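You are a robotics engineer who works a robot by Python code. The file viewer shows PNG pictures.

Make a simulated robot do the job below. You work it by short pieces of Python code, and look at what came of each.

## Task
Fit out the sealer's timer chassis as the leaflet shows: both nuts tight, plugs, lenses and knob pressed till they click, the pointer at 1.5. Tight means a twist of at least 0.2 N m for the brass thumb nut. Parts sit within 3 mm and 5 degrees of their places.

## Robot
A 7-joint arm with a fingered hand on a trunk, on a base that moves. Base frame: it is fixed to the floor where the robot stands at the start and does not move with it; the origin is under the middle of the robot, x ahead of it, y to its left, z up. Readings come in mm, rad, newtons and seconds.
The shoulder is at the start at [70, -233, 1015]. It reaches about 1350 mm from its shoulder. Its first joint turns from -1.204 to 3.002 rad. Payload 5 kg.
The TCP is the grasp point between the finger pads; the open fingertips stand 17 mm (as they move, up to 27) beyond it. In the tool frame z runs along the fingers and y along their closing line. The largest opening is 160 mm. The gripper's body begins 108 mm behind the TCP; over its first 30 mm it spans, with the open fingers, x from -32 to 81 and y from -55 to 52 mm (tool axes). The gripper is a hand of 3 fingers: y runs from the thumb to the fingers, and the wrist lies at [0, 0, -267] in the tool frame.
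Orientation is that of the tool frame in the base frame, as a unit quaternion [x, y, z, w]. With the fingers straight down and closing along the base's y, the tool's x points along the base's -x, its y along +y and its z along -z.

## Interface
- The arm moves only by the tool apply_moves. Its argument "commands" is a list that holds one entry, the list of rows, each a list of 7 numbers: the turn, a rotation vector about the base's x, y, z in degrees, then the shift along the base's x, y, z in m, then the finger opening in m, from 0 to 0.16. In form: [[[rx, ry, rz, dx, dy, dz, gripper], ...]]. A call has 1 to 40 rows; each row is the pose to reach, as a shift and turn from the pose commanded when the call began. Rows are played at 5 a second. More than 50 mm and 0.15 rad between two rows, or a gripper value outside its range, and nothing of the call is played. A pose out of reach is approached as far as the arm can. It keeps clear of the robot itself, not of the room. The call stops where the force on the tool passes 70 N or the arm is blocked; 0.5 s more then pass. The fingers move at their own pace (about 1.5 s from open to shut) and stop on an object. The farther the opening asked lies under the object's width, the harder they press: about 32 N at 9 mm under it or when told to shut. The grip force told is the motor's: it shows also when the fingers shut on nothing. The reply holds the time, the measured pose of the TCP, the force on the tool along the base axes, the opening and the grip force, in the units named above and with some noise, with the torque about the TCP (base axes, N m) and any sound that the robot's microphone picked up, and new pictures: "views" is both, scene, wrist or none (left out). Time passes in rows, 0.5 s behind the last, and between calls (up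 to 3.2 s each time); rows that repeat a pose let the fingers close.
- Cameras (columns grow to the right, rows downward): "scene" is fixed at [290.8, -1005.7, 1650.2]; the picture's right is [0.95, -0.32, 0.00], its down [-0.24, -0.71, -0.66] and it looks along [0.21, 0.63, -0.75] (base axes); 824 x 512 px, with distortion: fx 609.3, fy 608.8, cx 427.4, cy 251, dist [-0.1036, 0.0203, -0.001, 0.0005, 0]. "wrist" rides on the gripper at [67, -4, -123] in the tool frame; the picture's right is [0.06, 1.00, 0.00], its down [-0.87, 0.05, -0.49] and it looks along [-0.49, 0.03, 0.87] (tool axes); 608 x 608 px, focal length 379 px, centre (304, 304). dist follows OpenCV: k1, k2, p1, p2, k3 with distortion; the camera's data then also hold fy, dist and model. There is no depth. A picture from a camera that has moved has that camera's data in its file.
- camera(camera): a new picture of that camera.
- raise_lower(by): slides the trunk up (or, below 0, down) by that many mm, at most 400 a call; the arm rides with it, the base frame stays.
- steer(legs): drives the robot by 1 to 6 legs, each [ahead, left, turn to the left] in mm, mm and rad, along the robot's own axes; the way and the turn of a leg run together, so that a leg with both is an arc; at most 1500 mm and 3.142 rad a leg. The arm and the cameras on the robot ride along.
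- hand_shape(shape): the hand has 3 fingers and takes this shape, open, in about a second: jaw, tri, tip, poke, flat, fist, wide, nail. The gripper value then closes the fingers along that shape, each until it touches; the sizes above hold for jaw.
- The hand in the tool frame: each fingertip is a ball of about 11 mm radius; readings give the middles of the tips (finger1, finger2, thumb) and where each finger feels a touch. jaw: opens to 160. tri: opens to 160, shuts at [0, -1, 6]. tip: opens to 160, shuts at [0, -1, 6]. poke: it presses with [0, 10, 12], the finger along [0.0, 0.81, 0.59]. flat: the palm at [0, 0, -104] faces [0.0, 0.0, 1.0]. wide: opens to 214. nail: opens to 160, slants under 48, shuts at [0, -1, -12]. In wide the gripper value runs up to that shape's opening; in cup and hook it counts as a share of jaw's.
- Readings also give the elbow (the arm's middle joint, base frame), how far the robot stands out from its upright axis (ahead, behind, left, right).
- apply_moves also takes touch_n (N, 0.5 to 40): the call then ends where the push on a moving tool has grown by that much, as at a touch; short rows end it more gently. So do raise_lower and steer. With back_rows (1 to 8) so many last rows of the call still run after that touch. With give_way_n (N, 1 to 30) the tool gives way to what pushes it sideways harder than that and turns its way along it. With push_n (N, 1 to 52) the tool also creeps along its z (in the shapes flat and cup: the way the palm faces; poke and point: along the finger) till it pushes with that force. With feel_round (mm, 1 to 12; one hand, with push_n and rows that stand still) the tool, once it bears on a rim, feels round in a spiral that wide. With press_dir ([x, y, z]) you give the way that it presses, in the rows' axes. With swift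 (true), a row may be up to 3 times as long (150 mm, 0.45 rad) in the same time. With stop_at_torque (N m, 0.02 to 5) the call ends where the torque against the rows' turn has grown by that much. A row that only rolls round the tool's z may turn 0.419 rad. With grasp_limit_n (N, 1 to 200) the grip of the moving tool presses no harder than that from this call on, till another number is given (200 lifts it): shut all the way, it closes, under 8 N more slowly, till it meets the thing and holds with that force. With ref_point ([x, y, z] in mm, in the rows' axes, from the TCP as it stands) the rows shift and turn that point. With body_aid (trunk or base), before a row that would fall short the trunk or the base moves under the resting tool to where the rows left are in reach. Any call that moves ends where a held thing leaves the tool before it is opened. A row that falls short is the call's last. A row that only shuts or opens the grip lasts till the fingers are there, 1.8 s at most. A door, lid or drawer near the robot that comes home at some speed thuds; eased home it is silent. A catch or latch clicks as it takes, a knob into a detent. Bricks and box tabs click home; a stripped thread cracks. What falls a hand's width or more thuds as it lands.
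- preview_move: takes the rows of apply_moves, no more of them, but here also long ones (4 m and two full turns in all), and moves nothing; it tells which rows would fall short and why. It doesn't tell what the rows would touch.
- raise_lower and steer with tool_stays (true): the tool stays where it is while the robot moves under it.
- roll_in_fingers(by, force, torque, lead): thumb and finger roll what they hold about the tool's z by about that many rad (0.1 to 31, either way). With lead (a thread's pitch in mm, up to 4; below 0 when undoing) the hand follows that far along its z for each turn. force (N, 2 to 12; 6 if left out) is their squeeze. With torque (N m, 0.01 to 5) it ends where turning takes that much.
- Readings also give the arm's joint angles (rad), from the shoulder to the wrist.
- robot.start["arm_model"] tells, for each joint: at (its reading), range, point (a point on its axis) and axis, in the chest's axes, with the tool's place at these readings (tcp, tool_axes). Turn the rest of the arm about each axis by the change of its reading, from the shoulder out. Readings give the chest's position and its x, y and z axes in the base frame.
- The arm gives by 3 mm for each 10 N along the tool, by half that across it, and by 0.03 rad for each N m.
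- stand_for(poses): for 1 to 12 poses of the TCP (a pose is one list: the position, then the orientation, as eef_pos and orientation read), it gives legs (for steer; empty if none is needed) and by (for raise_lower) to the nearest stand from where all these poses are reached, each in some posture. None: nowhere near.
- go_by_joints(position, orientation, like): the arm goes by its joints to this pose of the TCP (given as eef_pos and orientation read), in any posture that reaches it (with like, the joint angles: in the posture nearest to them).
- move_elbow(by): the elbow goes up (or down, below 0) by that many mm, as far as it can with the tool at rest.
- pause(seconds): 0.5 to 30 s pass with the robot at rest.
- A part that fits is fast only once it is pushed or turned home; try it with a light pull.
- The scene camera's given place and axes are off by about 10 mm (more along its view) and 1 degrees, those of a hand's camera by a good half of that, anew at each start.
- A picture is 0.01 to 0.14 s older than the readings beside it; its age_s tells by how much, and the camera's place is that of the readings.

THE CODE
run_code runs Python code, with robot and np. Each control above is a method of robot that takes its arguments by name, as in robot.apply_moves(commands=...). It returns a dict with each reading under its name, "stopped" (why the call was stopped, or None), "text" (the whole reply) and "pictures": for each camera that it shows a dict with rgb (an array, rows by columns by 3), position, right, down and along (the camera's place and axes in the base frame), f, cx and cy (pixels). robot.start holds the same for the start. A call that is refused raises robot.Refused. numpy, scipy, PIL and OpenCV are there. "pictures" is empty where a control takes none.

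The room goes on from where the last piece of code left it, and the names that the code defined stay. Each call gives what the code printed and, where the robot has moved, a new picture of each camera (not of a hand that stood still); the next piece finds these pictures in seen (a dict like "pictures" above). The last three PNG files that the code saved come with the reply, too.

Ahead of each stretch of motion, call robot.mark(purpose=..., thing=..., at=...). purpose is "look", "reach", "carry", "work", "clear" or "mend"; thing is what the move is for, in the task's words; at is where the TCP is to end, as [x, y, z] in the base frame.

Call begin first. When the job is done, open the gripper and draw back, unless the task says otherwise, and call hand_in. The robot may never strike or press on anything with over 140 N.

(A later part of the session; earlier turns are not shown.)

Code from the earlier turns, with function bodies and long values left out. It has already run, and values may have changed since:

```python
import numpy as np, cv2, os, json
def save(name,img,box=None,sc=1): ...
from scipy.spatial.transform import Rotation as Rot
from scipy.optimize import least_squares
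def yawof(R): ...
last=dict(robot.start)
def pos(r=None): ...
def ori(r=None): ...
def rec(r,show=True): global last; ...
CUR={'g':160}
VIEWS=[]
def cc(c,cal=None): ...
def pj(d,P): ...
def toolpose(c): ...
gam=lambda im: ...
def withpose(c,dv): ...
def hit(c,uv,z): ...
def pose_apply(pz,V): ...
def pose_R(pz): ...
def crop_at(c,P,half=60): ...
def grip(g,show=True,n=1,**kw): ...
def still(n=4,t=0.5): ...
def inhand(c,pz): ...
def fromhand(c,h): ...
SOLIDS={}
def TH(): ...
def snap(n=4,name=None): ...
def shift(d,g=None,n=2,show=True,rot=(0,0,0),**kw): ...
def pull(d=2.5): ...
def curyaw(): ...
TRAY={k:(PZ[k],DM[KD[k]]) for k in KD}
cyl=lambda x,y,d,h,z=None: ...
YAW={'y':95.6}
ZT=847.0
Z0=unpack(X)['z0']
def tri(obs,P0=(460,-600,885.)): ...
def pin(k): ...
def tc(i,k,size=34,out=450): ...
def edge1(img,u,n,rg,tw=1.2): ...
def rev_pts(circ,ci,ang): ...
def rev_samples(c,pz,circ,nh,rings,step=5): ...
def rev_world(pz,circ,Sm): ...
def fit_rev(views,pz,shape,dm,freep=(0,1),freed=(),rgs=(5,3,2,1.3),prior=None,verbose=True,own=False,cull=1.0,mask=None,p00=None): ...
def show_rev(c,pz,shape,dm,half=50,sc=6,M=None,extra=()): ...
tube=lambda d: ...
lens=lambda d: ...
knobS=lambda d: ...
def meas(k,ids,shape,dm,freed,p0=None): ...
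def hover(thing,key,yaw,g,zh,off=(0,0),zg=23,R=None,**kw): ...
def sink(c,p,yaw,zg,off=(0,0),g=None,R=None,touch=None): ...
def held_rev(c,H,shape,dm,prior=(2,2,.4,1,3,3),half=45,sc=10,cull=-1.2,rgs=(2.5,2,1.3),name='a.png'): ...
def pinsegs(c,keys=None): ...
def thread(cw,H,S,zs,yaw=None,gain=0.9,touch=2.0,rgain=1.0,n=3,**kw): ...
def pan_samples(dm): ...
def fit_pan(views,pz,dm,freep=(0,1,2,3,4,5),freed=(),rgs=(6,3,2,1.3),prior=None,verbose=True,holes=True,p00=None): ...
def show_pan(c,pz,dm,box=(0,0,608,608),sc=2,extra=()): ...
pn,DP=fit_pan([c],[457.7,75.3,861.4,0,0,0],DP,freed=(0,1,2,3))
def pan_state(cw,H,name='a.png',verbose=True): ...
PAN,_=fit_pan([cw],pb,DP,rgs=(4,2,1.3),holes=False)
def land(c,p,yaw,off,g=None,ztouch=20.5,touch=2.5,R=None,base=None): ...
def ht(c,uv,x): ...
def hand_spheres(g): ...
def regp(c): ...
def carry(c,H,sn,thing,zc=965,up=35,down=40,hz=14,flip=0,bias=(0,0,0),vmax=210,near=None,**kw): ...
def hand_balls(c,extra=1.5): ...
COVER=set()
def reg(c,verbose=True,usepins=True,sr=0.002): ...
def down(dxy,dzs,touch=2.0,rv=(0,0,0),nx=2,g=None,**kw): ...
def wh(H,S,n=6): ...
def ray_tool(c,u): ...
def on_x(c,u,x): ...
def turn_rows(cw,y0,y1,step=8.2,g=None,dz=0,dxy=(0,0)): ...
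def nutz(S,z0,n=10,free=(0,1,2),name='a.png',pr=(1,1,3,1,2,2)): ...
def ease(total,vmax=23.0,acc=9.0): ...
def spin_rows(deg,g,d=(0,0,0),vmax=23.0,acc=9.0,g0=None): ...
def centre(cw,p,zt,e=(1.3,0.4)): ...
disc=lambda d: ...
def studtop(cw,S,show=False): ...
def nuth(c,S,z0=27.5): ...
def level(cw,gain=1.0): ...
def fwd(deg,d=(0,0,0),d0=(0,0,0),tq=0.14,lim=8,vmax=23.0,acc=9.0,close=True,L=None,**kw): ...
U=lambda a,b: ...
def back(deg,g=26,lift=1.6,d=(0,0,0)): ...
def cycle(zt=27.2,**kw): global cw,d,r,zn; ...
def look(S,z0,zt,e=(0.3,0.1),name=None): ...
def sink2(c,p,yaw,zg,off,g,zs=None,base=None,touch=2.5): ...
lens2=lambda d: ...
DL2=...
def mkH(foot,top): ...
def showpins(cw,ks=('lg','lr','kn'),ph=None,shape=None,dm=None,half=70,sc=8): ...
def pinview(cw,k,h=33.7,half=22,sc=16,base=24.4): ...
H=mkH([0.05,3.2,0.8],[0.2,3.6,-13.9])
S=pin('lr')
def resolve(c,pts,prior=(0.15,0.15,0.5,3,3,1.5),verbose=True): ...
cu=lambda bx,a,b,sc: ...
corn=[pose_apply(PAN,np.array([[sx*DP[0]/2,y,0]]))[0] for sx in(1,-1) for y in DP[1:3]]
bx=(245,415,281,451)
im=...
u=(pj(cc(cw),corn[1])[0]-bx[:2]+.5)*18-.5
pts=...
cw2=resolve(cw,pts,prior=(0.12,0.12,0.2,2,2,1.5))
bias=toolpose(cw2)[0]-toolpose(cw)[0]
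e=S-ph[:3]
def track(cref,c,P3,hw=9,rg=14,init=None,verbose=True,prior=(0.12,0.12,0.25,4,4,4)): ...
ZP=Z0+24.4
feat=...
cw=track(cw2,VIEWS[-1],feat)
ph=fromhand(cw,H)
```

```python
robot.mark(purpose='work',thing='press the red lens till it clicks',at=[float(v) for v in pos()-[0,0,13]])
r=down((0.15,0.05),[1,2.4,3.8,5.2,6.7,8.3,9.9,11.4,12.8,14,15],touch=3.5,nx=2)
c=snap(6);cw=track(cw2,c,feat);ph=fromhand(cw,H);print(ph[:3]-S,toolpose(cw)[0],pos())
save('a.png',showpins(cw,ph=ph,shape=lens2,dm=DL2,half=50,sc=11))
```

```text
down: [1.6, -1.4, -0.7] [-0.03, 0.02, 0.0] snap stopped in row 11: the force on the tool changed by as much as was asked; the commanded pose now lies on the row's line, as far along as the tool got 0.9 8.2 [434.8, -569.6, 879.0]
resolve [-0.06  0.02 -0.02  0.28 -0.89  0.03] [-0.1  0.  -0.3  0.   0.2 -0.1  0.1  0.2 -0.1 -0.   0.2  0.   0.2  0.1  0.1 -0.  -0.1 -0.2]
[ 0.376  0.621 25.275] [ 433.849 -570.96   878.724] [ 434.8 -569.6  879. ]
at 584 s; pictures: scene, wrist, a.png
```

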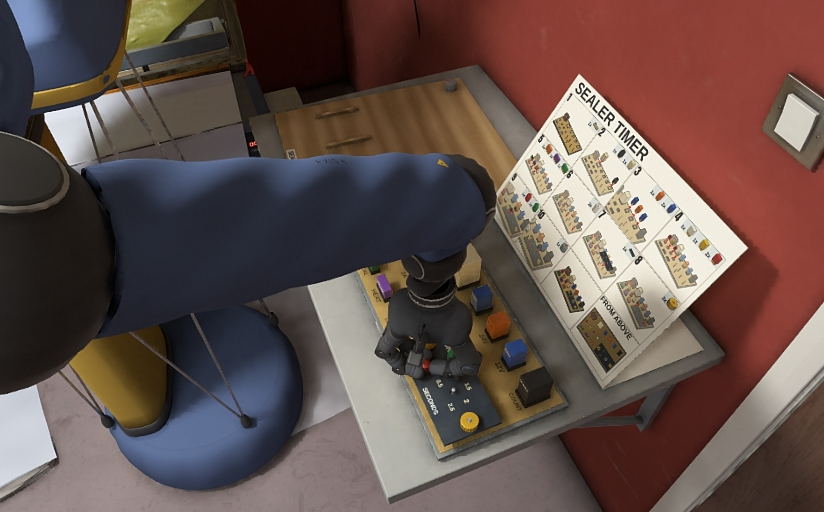

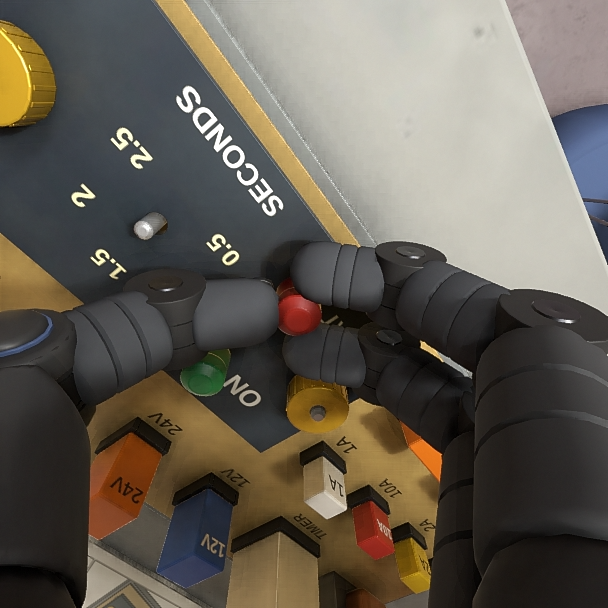

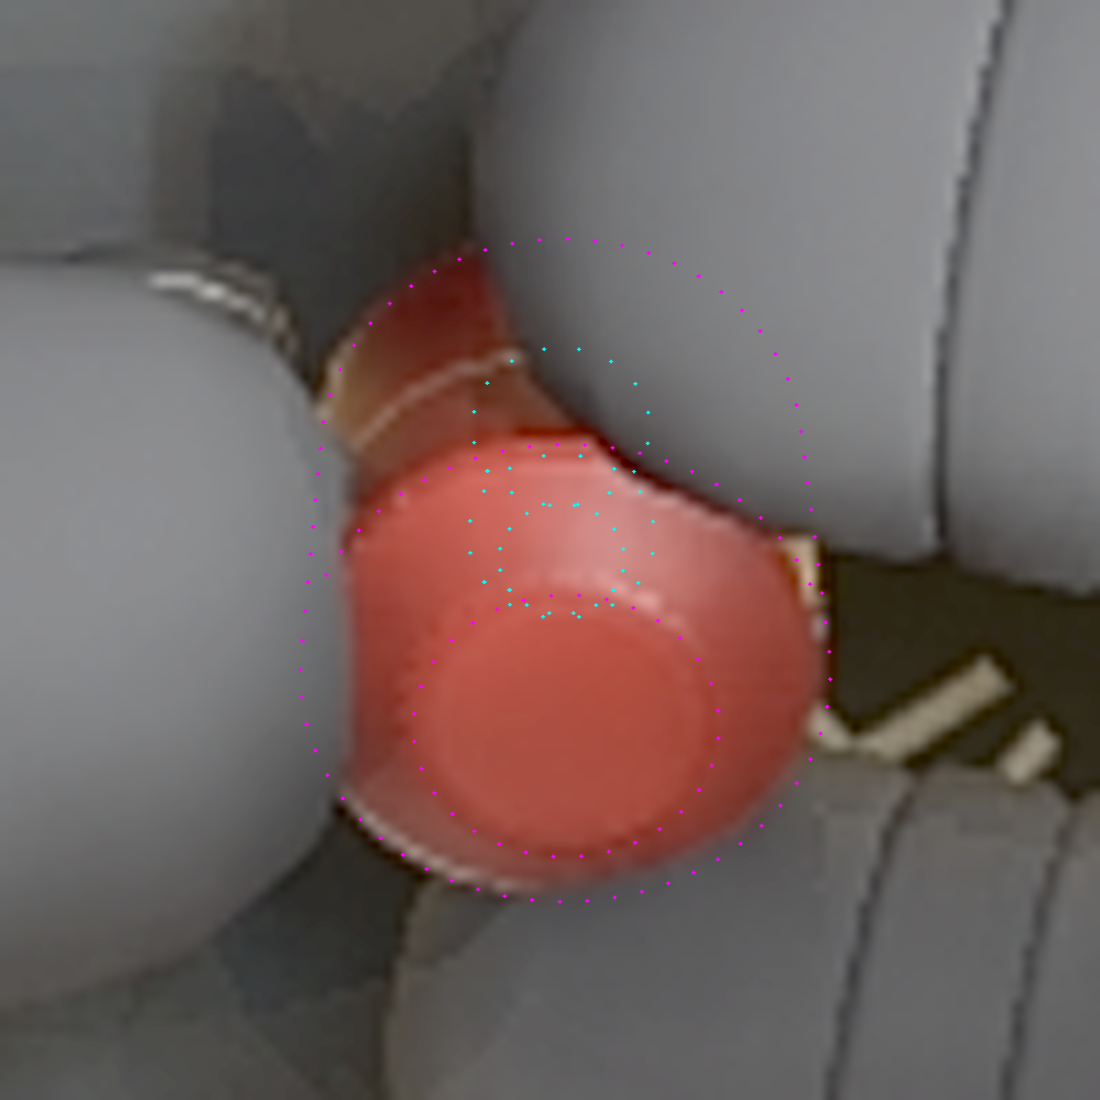

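```python
robot.mark(purpose='work',thing='try the red lens with a light pull',at=[float(v) for v in pos()+[0,0,1.5]])
r=pull(1.6)
if r['mean force'][2]<-1.2:
    HELD=None;COVER.add('lr');SOLIDS['on_lr']=cyl(S[0],S[1],16.2,19,Z0+24.4)
    robot.mark(purpose='clear',thing='red lens',at=[float(v) for v in pos()+[0,0,30]])
    r=grip(22,show=False);print(r['contact_force'],r['torque'],r.get('touch'),r.get('heard'))
    c=snap(8);cw=track(cw2,c,feat);p,_=fit_rev([cw],np.r_[S+[0,0,25],0,0,0],lens2,DL2,freep=(0,1,2,4,5),rgs=(3,2,1.3),prior=[.25,.25,2,1,3,3],cull=-1);print(p[:3]-S)
    save('b.png',show_rev(cw,p,lens2,DL2,40,11,fit_rev.MS[0]))
K=TRAY['knob'][0][:3];ims=[]
for c_ in VIEWS:
    d_=cc(c_);u=pj(d_,K+[0,0,15])[0];dist=(K-d_['position'])@d_['along']
    if 35<u[0]<573 and 35<u[1]<573 and 0<dist<330: print(c_['name'],u.round(0),round(dist),c_['tp'],round(yawof(c_['tR'])))
```

```text
pull: force [0.93, -0.93, -3.95] [1.3, -0.5, -3.2] dz -0.9 None None
[-0.9, 0.6, -0.3] [0.01, 0.02, -0.03] None None
resolve [-0.03  0.01  0.01 -0.28  0.   -1.02] [-0.1 -0.1 -0.  -0.  -0.1  0.   0.1  0.  -0.1 -0.   0.2  0.2  0.   0.  -0.1 -0.2  0.1 -0. ]
pose [ 431.06 -569.41  878.28    0.      0.5     0.66] dims  n 56 med 0.11 sd [0.07 0.1  0.22 0.24 0.23] 
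[ 0.214  0.317 25.559]
46 [266. 376.] 233 [724.9  64.7 909.4] 90
47 [240. 429.] 201 [722.4  60.9 872. ] 95
48 [240. 428.] 201 [722.3  61.  872.1] 95
77 [197. 302.] 204 [741.4  93.2 908.7] 163
78 [178. 325.] 172 [741.4  94.7 875. ] 164
79 [174. 328.] 169 [742.1  94.1 871.7] 164
92 [276. 471.] 257 [741.4  -4.  900.3] 94
93 [272. 517.] 233 [741.7  -5.7 869.9] 94
94 [271. 519.] 231 [743.4  -5.  869. ] 94
95 [271. 519.] 231 [743.4  -5.  869. ] 94
98 [195. 318.] 201 [691.6 107.4 898.2] 94
99 [181. 353.] 177 [693.4 106.9 870.6] 94
100 [177. 353.] 174 [692.9 108.  867.6] 94
101 [177. 353.] 174 [692.9 108.  867.6] 94
at 586 s; pictures: scene, wrist, b.png
```

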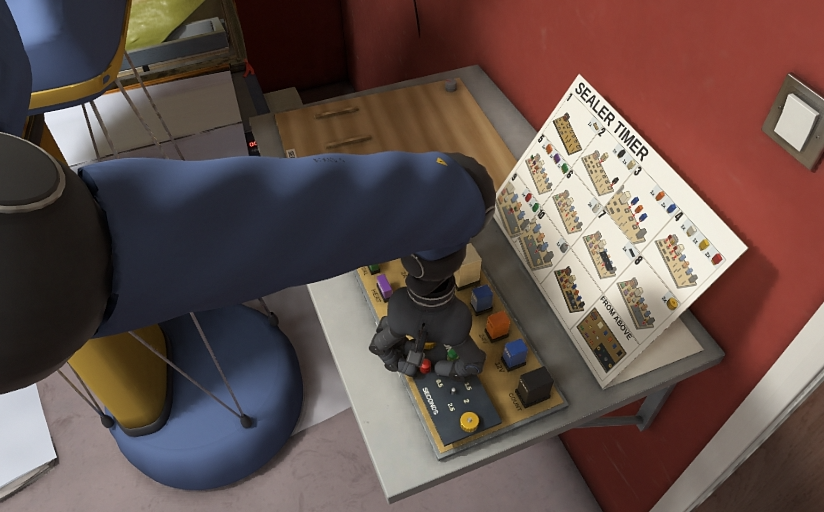

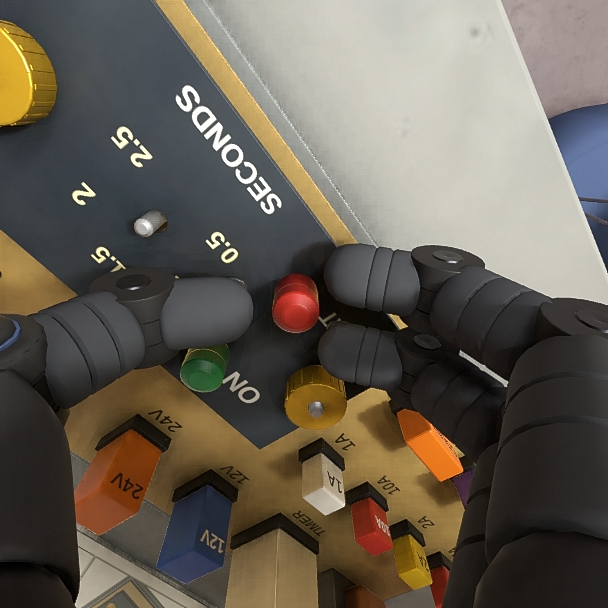

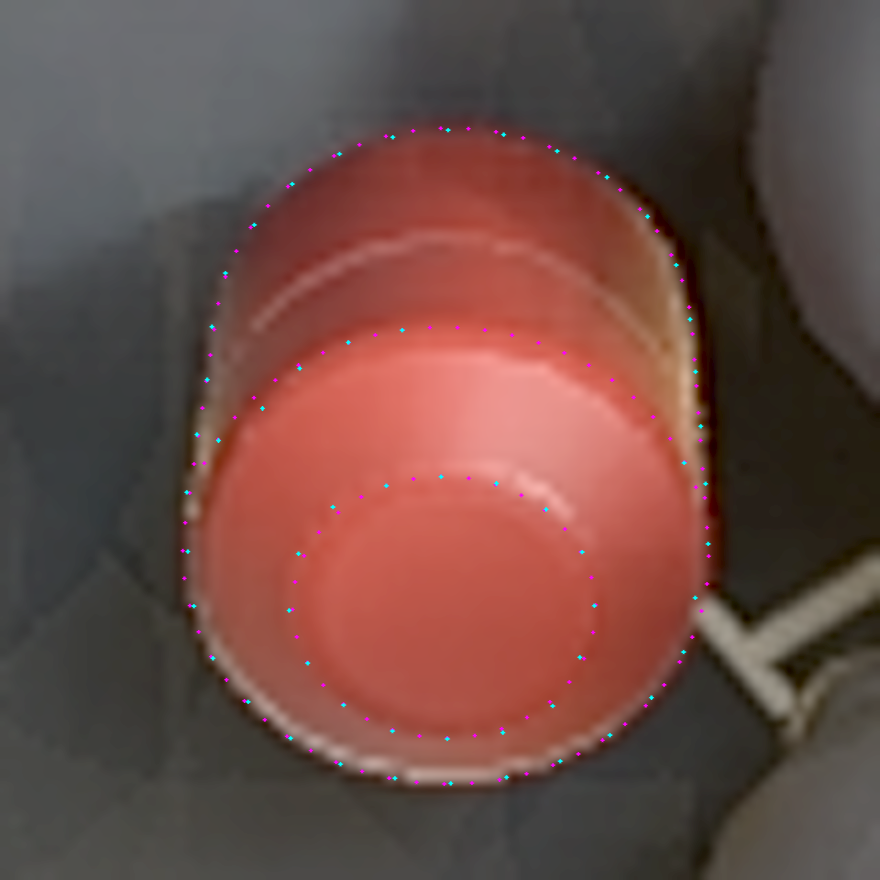

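```python
def ortho(c,P,z,half=25,res=14):
    "view from above: +x up, +y left"
    n=int(2*half*res);a=(np.arange(n)+.5)/res-half;X=P[0]-a[:,None]+0*a[None];Y=P[1]-a[None]+0*a[:,None]
    U=pj(cc(c),np.c_[X.ravel(),Y.ravel(),np.full(n*n,z)]).reshape(n,n,2).astype(np.float32)
    return np.ascontiguousarray(gam(cv2.remap(c['rgb'].astype(np.uint8),U[...,0],U[...,1],cv2.INTER_CUBIC)))
ims=[ortho(VIEWS[i],K,ZT+19,22,11) for i in (46,47,92,93)];save('a.png',np.hstack(ims))
ims=[]
for i in (47,93,46):
    c_=VIEWS[i];bx=crop_at(c_,K+[0,0,10],45);ims.append(gam(cv2.resize(c_['rgb'][bx[1]:bx[3],bx[0]:bx[2]],None,fx=7,fy=7,interpolation=cv2.INTER_CUBIC)))
save('b.png',np.hstack(ims))
# the dial, from a view over the far stud
vd=[v for v in VIEWS if abs(yawof(v['tR'])+77)<6 and abs(v['tp'][1]+670)<6][-1];vdw=reg(vd)
im=ortho(vdw,pin('kn'),ZP,42,11);n=im.shape[0]
for a in (TH(),):
    cv2.line(im,(n//2,n//2),(int(n/2-np.sin(np.radians(a))*n/2),int(n/2-np.cos(np.radians(a))*n/2)),(255,0,255),1,cv2.LINE_AA)
save('c.png',im)
```

```text
reg n 28 pins 6 dv [-0.09 -0.01  0.03 -0.69 -1.04 -0.6 ] sd [0.07 0.26 0.12] med 0.09
at 586 s; pictures: a.png, b.png, c.png
```

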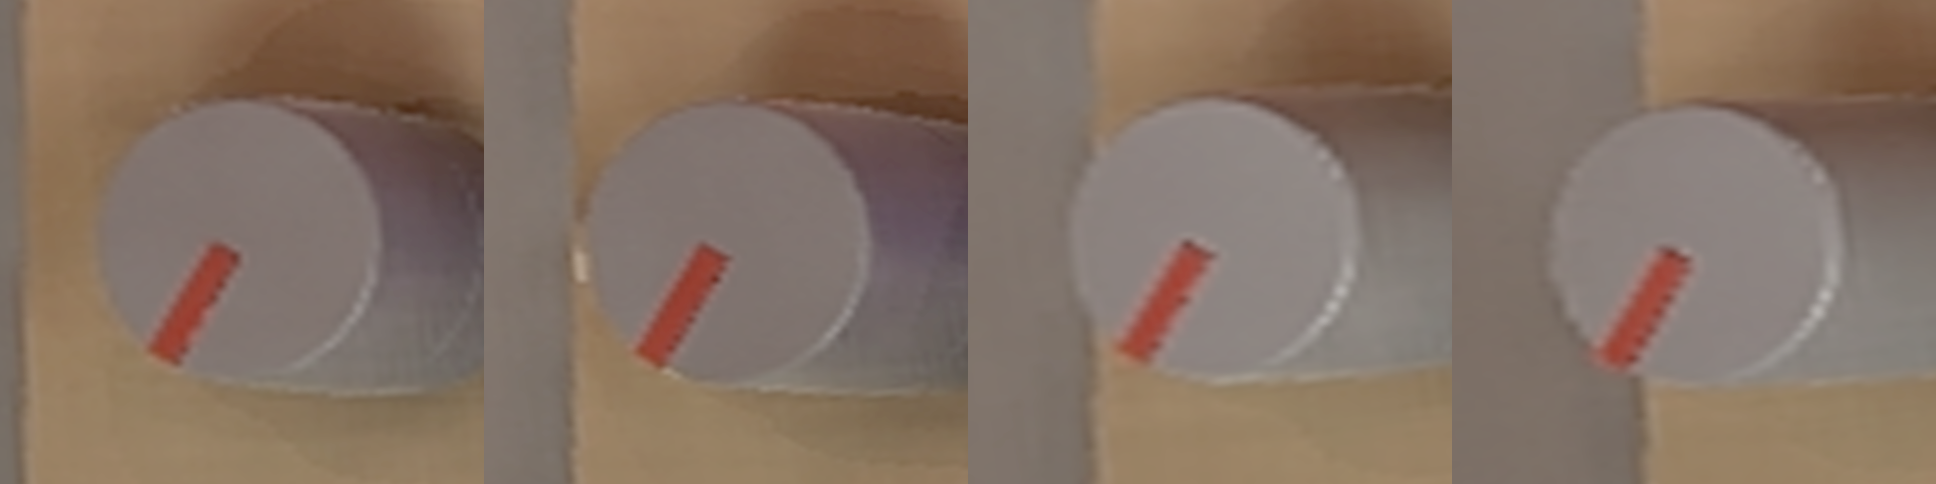

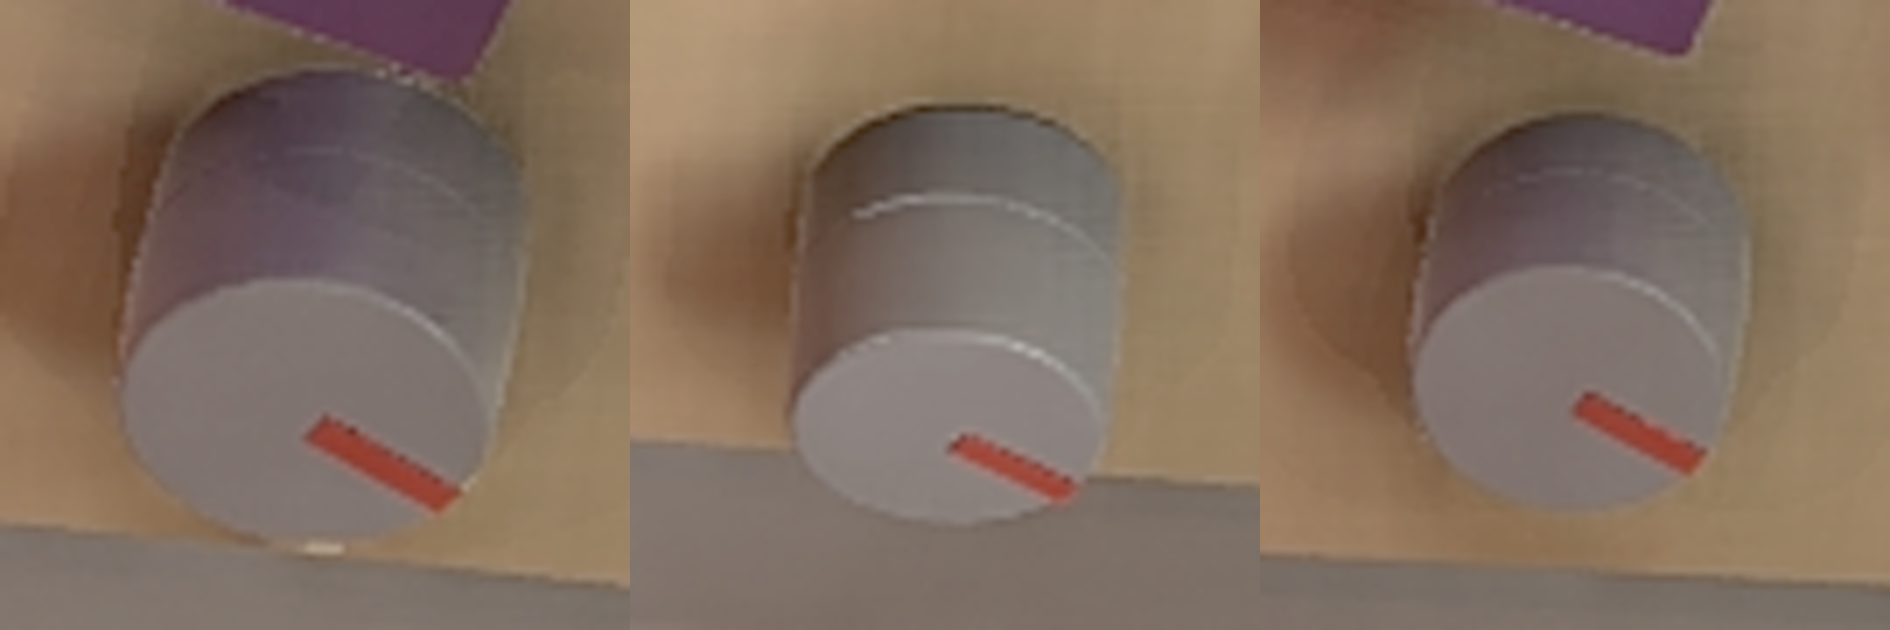

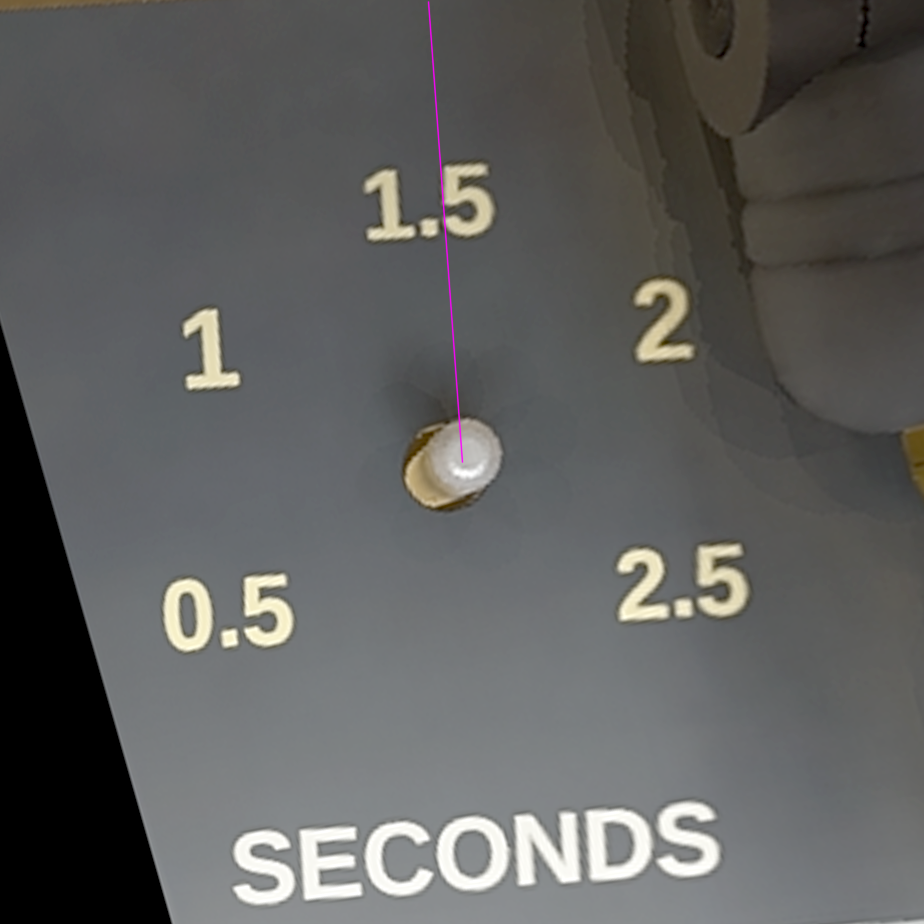

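```python
sel=[v for v in VIEWS[126:] if abs(v['tp'][1]+525)<6]
print([(v['name'],round(yawof(v['tR']))) for v in sel])
v168=[v for v in sel if abs(yawof(v['tR'])-168)<3][-1];v105=[v for v in sel if abs(yawof(v['tR'])-104)<3][-1];vm=[v for v in sel if abs(yawof(v['tR'])+54)<3][-1];v33=[v for v in sel if abs(yawof(v['tR'])-33)<3][-1];vn=[v for v in sel if abs(yawof(v['tR'])+108)<3][-1]
P_=PAN.copy();COV=set(COVER);COVER.clear();COVER.update(['s1']);SOL=dict(SOLIDS)
for k in ('on_lg','on_lr','on_nut2'): SOLIDS.pop(k)
RV=[reg(v) for v in (v168,vm,vn)]
COVER.update(COV);SOLIDS.update(SOL)
ims=[pinview(v,'kn',half=16,sc=15) for v in RV+[cw]];print([crop_at(v,pin('kn')+[0,0,31.7],16) for v in RV+[cw]])
ims2=[pinview(v,k,half=16,sc=15) for v,k in zip(RV+[RV[1]],('lg','lg','lr','lr'))]
save('a.png',np.vstack([np.hstack(ims),np.hstack(ims2)]))
```

```text
[('126', -176), ('127', 94), ('128', 94), ('129', 94), ('130', -85), ('131', 105), ('132', 34), ('133', 34), ('134', -101), ('135', 168), ('136', -100), ('137', 168), ('138', -101), ('139', 168), ('140', -101), ('141', 168), ('142', -100), ('143', -54), ('144', -100), ('145', -109)]
reg n 49 pins 18 dv [-0.04 -0.12 -0.51 -0.31 -0.3  -1.73] sd [0.04 0.04 0.11] med 0.13
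reg n 90 pins 45 dv [ 0.39 -0.02 -0.    0.5  -0.58 -0.19] sd [0.04 0.07 0.13] med 0.15
reg n 84 pins 45 dv [ 0.13 -0.09  0.01 -0.73 -0.54 -0.99] sd [0.11 0.13 0.2 ] med 0.07
[(543, 226, 575, 258), (158, 436, 190, 468), (344, 455, 376, 487), (128, 208, 160, 240)]
at 586 s; pictures: a.png
```

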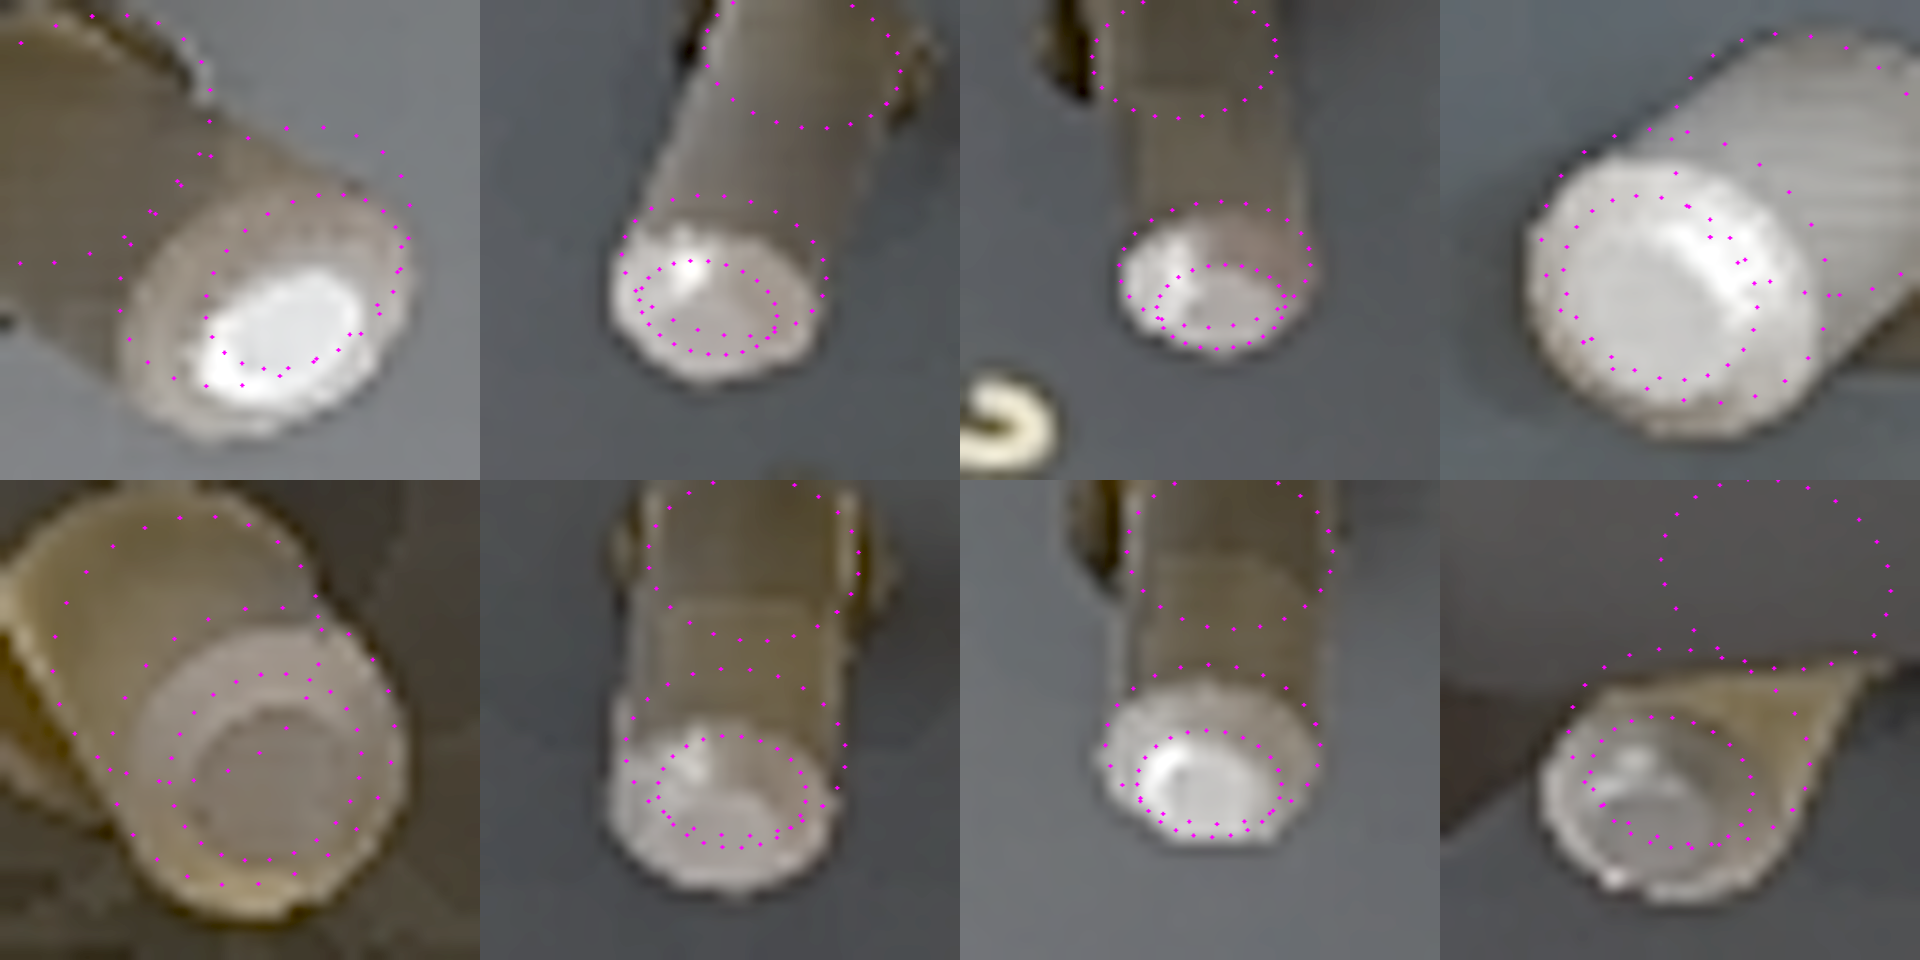

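```python
YAW['y']=yawof(ori());DK=[28.6,19,25.8,7]
c=hover('knob','knob',60,42,32,off=(0.3,1.6),zg=1,up=34,down=26,zc=955,via=((555,-270),),skip=('c_on_lg','c_on_lr','c_panel','p_lg','t_knob','p_kn','p_lr','c_on_nut1','p_s1'),minc=8)
p,_=fit_rev([c],TRAY['knob'][0],knobS,DK,freep=(0,1),rgs=(8,5,3,2,1.3))
save('a.png',show_rev(c,p,knobS,DK,55,9,fit_rev.MS[0]))
```

```text
26 rows [('wall', 21.1), ('c_sp1', 24.5), ('c_TIMER', 40.1)] every row is in reach
[736.498 143.981 881.024] [1.398, -0.014, -1.897, 1.21, -1.199, -0.056, 0.136]
pose [735.43 143.25 847.     0.     0.     0.  ] dims  n 60 med 0.25 sd [0.04 0.04]
at 592 s; pictures: scene, wrist, a.png
```

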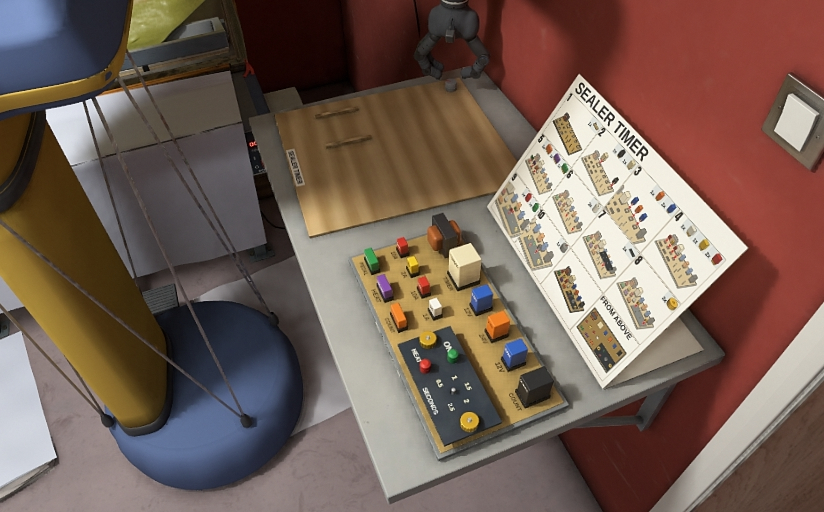

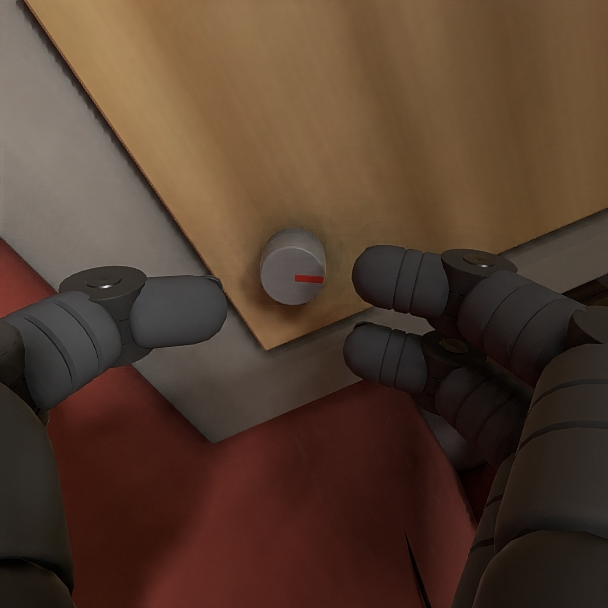

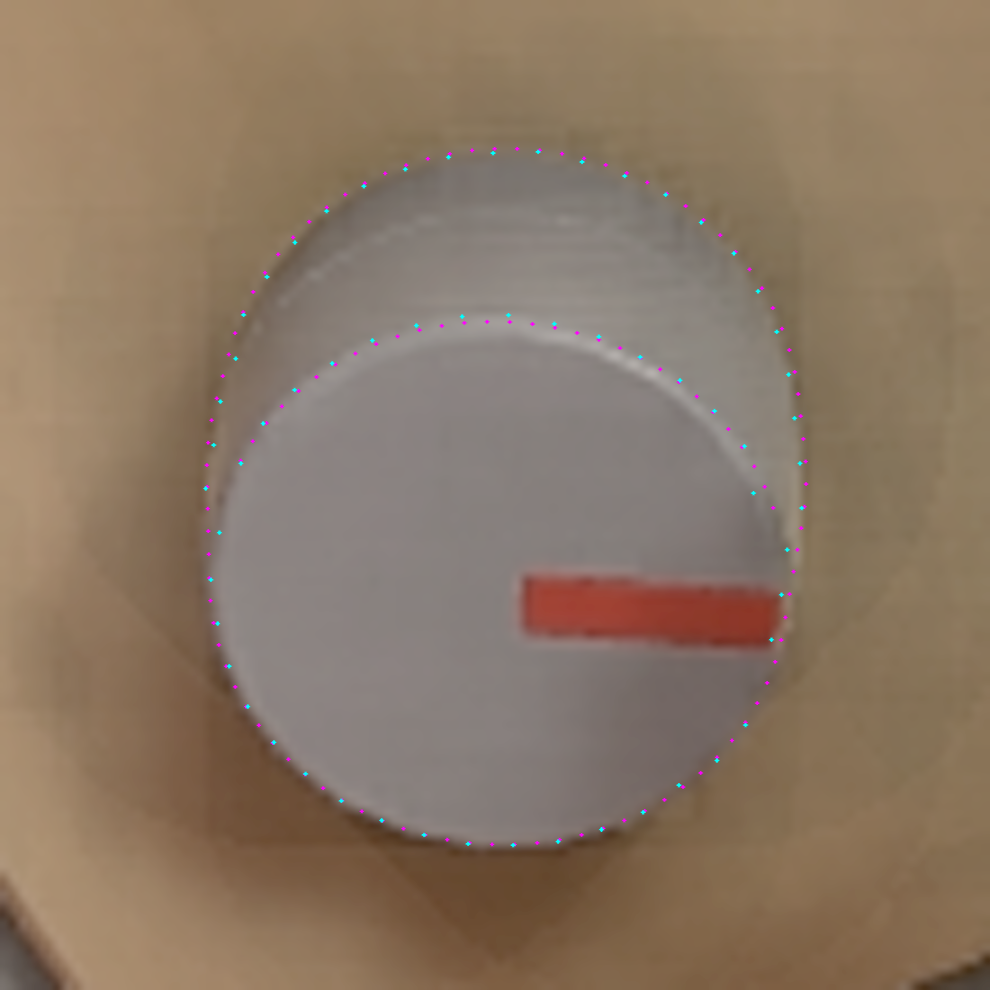

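```python
def pointer(c,p,h=19.2):
    "bearing of the red pointer in the world, from the top face of the knob with pose p"
    R=pose_R(p);a=np.arange(-15,15,0.1);X,Y=np.meshgrid(a,a);L=np.c_[X.ravel(),Y.ravel(),np.full(X.size,h)];W=p[:3]+R.apply(L)
    U=pj(cc(c),W).reshape(*X.shape,2).astype(np.float32);im=cv2.remap(c['rgb'].astype(np.float32),U[...,0],U[...,1],cv2.INTER_CUBIC)
    red=(im[...,0]-im[...,1])/(im[...,0]+im[...,1]+1);hi=np.percentile(red,99);lo=np.median(red[np.hypot(X,Y)<11]);w=np.clip((red-lo)/(hi-lo)*1.6-0.3,0,1)*(np.hypot(X,Y)<13.6)
    n,lab=cv2.connectedComponents((w>0).astype(np.uint8));k=np.argmax([0]+[w[lab==i].sum() for i in range(1,n)]);w=(w*(lab==k)).ravel()
    m=(W*w[:,None]).sum(0)/w.sum();D=W[:,:2]-m[:2];ev,V=np.linalg.eigh((D*w[:,None]).T@D/w.sum());v=V[:,1];top=p[:3]+R.apply([0,0,h]);e=m[:2]-top[:2]
    if v@e<0: v=-v
    return round(float(np.degrees(np.arctan2(v[1],v[0]))),2),round(float(np.degrees(np.arctan2(e[1],e[0]))),2),np.sqrt(12*ev).round(1)
print(pointer(c,p),yawof(toolpose(c)[1]))
c=sink2(c,p,60,0.3,(0.3,1.6),33)
p2,DK2=fit_rev([c],p,knobS,DK,freep=(0,1),freed=(0,1,2),rgs=(5,3,2,1.3));h=inhand(c,p2)[0];print(h,toolpose(c)[0],pos(),pointer(c,p2),yawof(toolpose(c)[1]))
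save('a.png',show_rev(c,p2,knobS,DK2,60,8,fit_rev.MS[0]))
```

```text
(148.99, 146.72, array([ 3. , 11.4])) 60.030030829872054
sink: 9 [0.7, 0.6, 2.2] [None, [-13.4, 19.7, -1.1], [-0.1, -28.2, -1.4]] stopped in row 9:  [[15.4, 26.8, -12.1], [-15.1, 26.9, -11.8], [-0.3, -27.7, -13.5]]
pose [735.38 142.52 847.     0.     0.     0.  ] dims [28.41 18.92 25.96  7.  ] n 74 med 0.15 sd [0.05 0.07 0.09 0.14 0.05] 
[1.013 0.77  0.211] [736.551 143.011 847.21 ] [737.2 143.  846.8] (148.58, 145.74, array([ 3. , 11.6])) 59.980709591496264
at 595 s; pictures: scene, wrist, a.png
```

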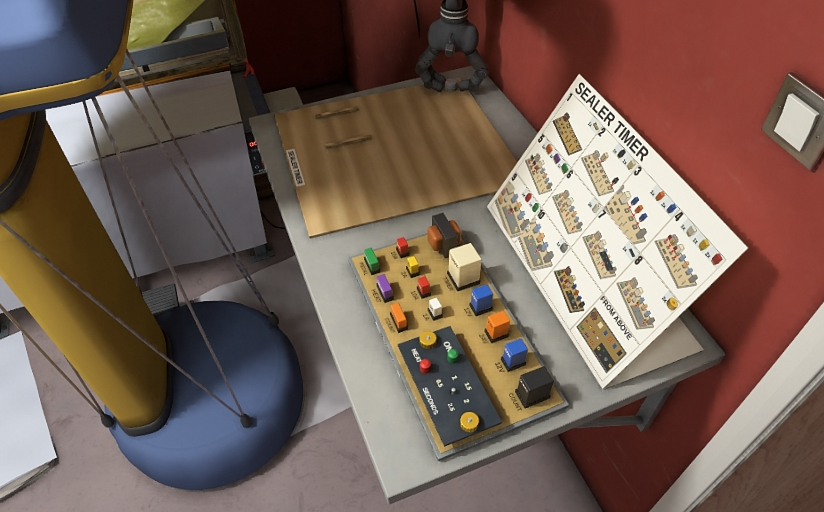

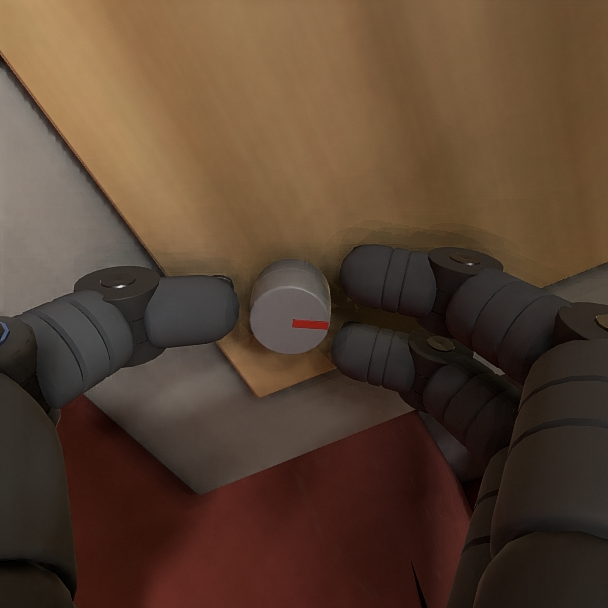

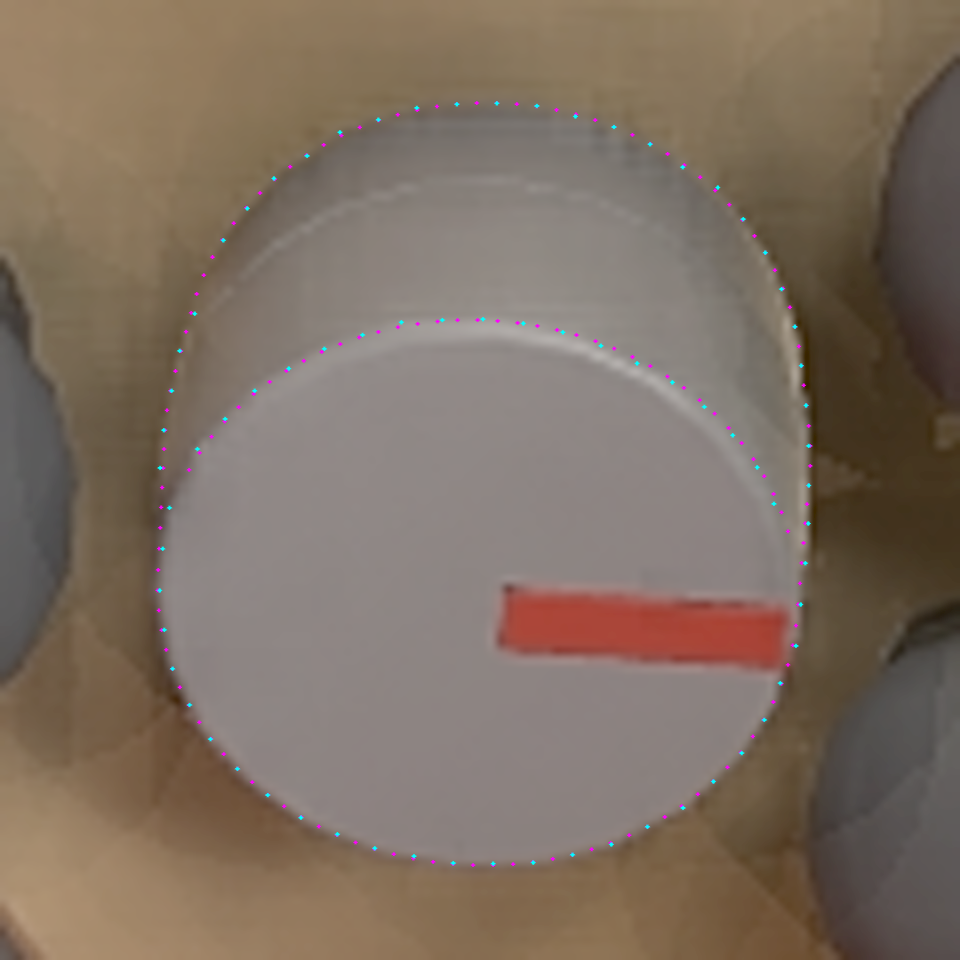

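```python
DK=list(DK2);tR=toolpose(c)[1];d=tR.apply([0,-0.5,0]);d[2]=2.4
rows=[[0,0,0,*(d/1000),0.030],[0,0,0,*(d/1000),0.0]]
r=robot.apply_moves(commands=[[[float(v) for v in rw] for rw in rows]],grasp_limit_n=10);rec(r,False);CUR['g']=0
print(r['contact_force'],r['grip_width'],r['grip_force'],r.get('touch'),r['stopped'],r['fingertips'],pos())
if r['grip_force']>4 and r.get('touch') and all(t is not None for t in r['touch']):
    robot.mark(purpose='carry',thing='knob',at=[float(v) for v in pin('kn')+[0,0,26]])
    r=shift([0,0,22],n=3,show=False);print(r['contact_force'],r['grip_width'],r['grip_force'],r.get('touch'),r['stopped'],r['fingertips'])
    c=snap(12);H0=mkH([0.6,1.5,0.8],[0.6,1.5,-14])
    H,ph=held_rev(c,H0,knobS,DK,prior=(2,2,.8,1,4,4),half=60,sc=8,rgs=(4,3,2,1.3));print(ph,pointer(c,ph,19.7),yawof(toolpose(c)[1]))
```

```text
[0.2, -0.6, -0.3] 17.8 7.1 [[9.5, 11.9, -6.3], [-8.7, 11.5, -6.6], [1.9, -12.0, -12.3]] None [[15.0, 19.0, -12.2], [-15.4, 19.0, -12.2], [-0.3, -21.9, -14.1]] [738.3 141.2 848.3]
[-0.4, 0.6, -0.1] 16.8 9.9 [[9.4, 11.8, -6.0], [-9.3, 11.6, -5.6], [1.3, -12.8, -11.2]] None [[15.0, 19.0, -12.2], [-15.6, 18.1, -11.3], [0.2, -20.7, -13.5]]
pose [ 734.63  143.06  868.61 -119.91    3.17   -1.08] dims  n 46 med 0.16 sd [0.09 0.08 0.16 0.25 0.18] 
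in hand foot [0.87 1.26 1.35] top [  0.65   2.31 -17.54] tilt [ 3.2 -1.1]
[ 734.628  143.064  868.606 -119.909    3.172   -1.081] (148.28, 148.07, array([ 3. , 11.6])) 60.091005226687784
at 597 s; pictures: scene, wrist, a.png
```

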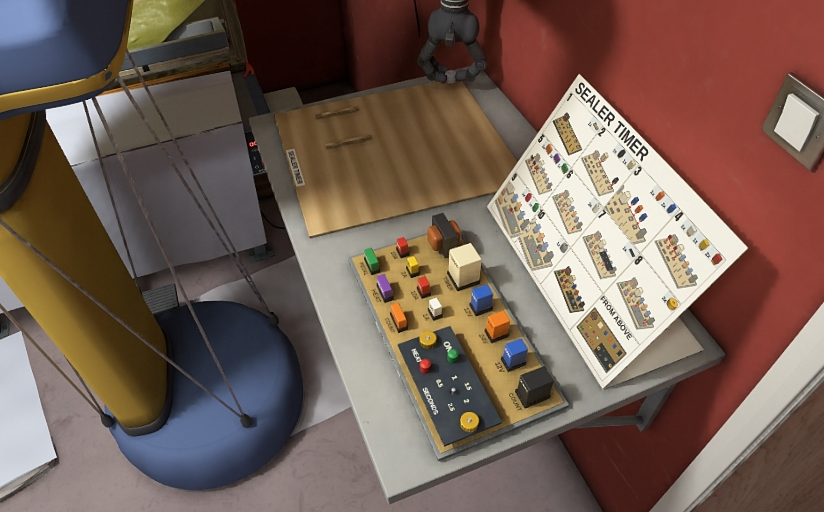

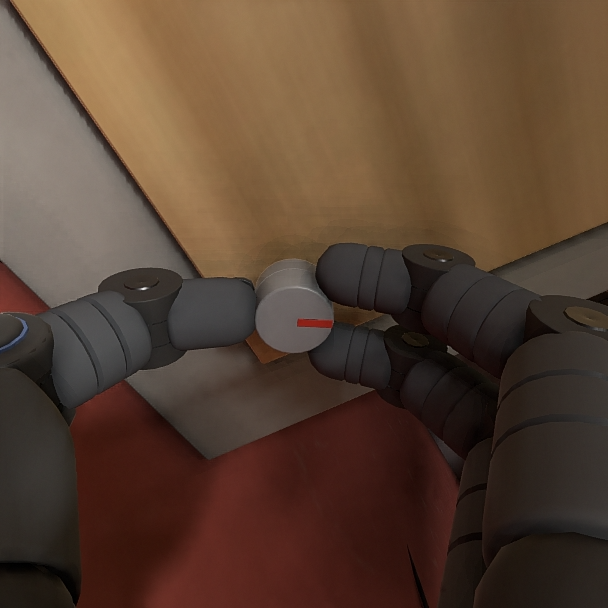

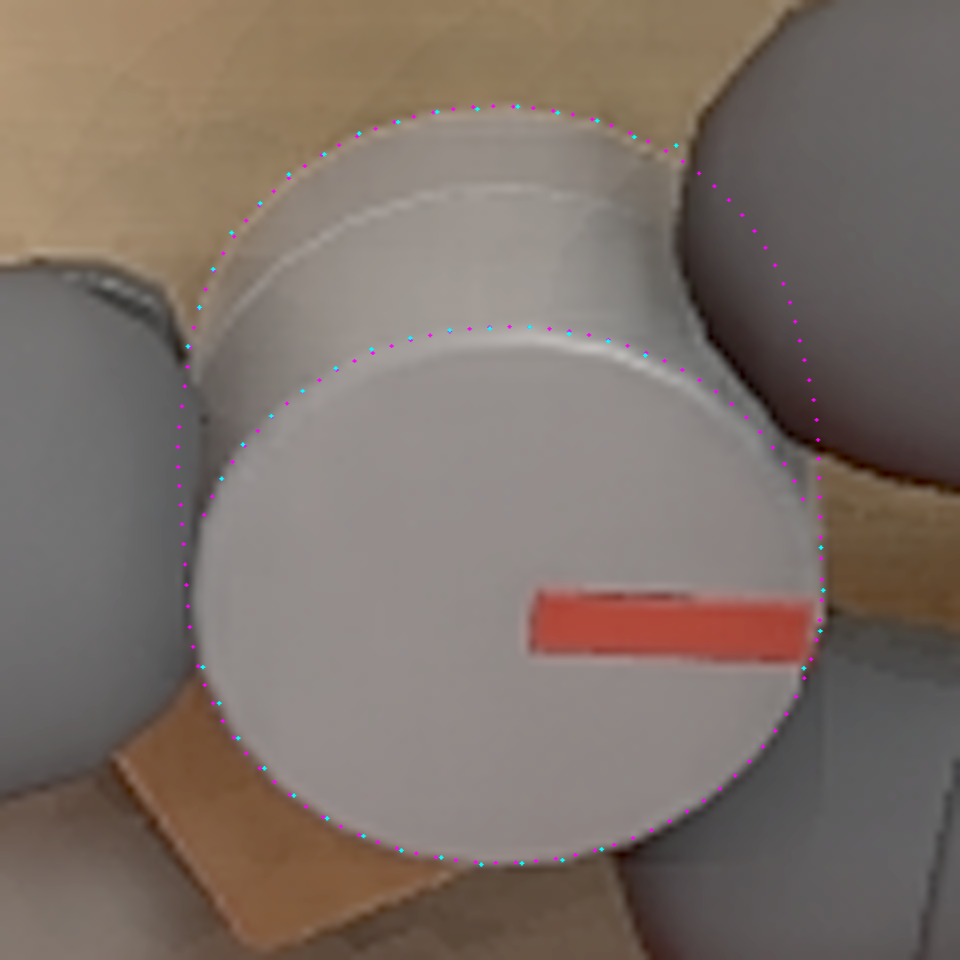

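```python
def with_pointer(c,ph):
    a=pointer(c,ph,19.7);R=pose_R(ph)*Rot.from_euler('z',(a[0]-ph[3]+180)%360-180,degrees=True);e=R.as_euler('xyz',degrees=True)
    return np.r_[ph[:3],e[2],e[0],e[1]]
ph=with_pointer(c,ph);H=inhand(c,ph);print(ph,pointer(c,ph,19.7))
S=pin('kn');HELD=(H,np.array([28,28,0,19.]));TRAY.pop('knob',None)
r=carry(c,H,S,'knob',zc=952,up=18,down=26,hz=34.3+9,flip=-0.2,slow=(4,3,2),minc=3,via=((555,-270),),skip=('c_panel','p_kn'),near=-84)
c=still(8);cw=reg(c);ph=fromhand(cw,H);print(ph[:3]-S,ph[3:],last['joint angles'],last['grip_force'],last['fingertips'],pos(),toolpose(cw)[0])
H2,ph2=held_rev(cw,H,knobS,DK,prior=(2,2,.6,1,4,4),half=60,sc=8,rgs=(3,2,1.3));print(ph2[:3]-S,pointer(cw,ph2,19.7))
save('b.png',np.hstack([pinview(cw,'s2',40,half=18,base=36.2,sc=18),pinview(cw,'s1',40,half=18,base=36.2,sc=18)]))
```

```text
[734.628 143.064 868.606 148.337   0.982   3.204] (148.28, 148.07, array([ 3. , 11.6]))
27 rows [('c_on_lg', 21.3), ('c_on_nut2', 22.0), ('wall', 26.8)] every row is in reach
reg n 37 pins 0 dv [ 0.    0.03 -0.23 -0.45 -1.32 -0.22] sd [0.06 0.23 0.12] med 0.08
[-0.96  -2.519 43.579] [ 3.686 -0.256  0.194] [1.349, 1.395, -1.887, 1.902, -1.026, -0.241, 1.864] 9.7 [[15.0, 19.0, -12.2], [-16.0, 18.2, -12.0], [0.1, -21.5, -12.9]] [ 454.8 -623.   898.3] [ 454.228 -622.907  897.592]
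pose [ 455.09 -622.15  896.2     3.69   -0.41   -0.03] dims  n 49 med 0.15 sd [0.07 0.11 0.16 0.17 0.26] 
in hand foot [0.69 0.86 1.43] top [  0.52   1.84 -17.47] tilt [-0.4 -0. ]
[-1.334 -2.738 43.484] (2.3, 4.37, array([ 3.1, 12.2]))
at 604 s; pictures: scene, wrist, a.png, b.png
```

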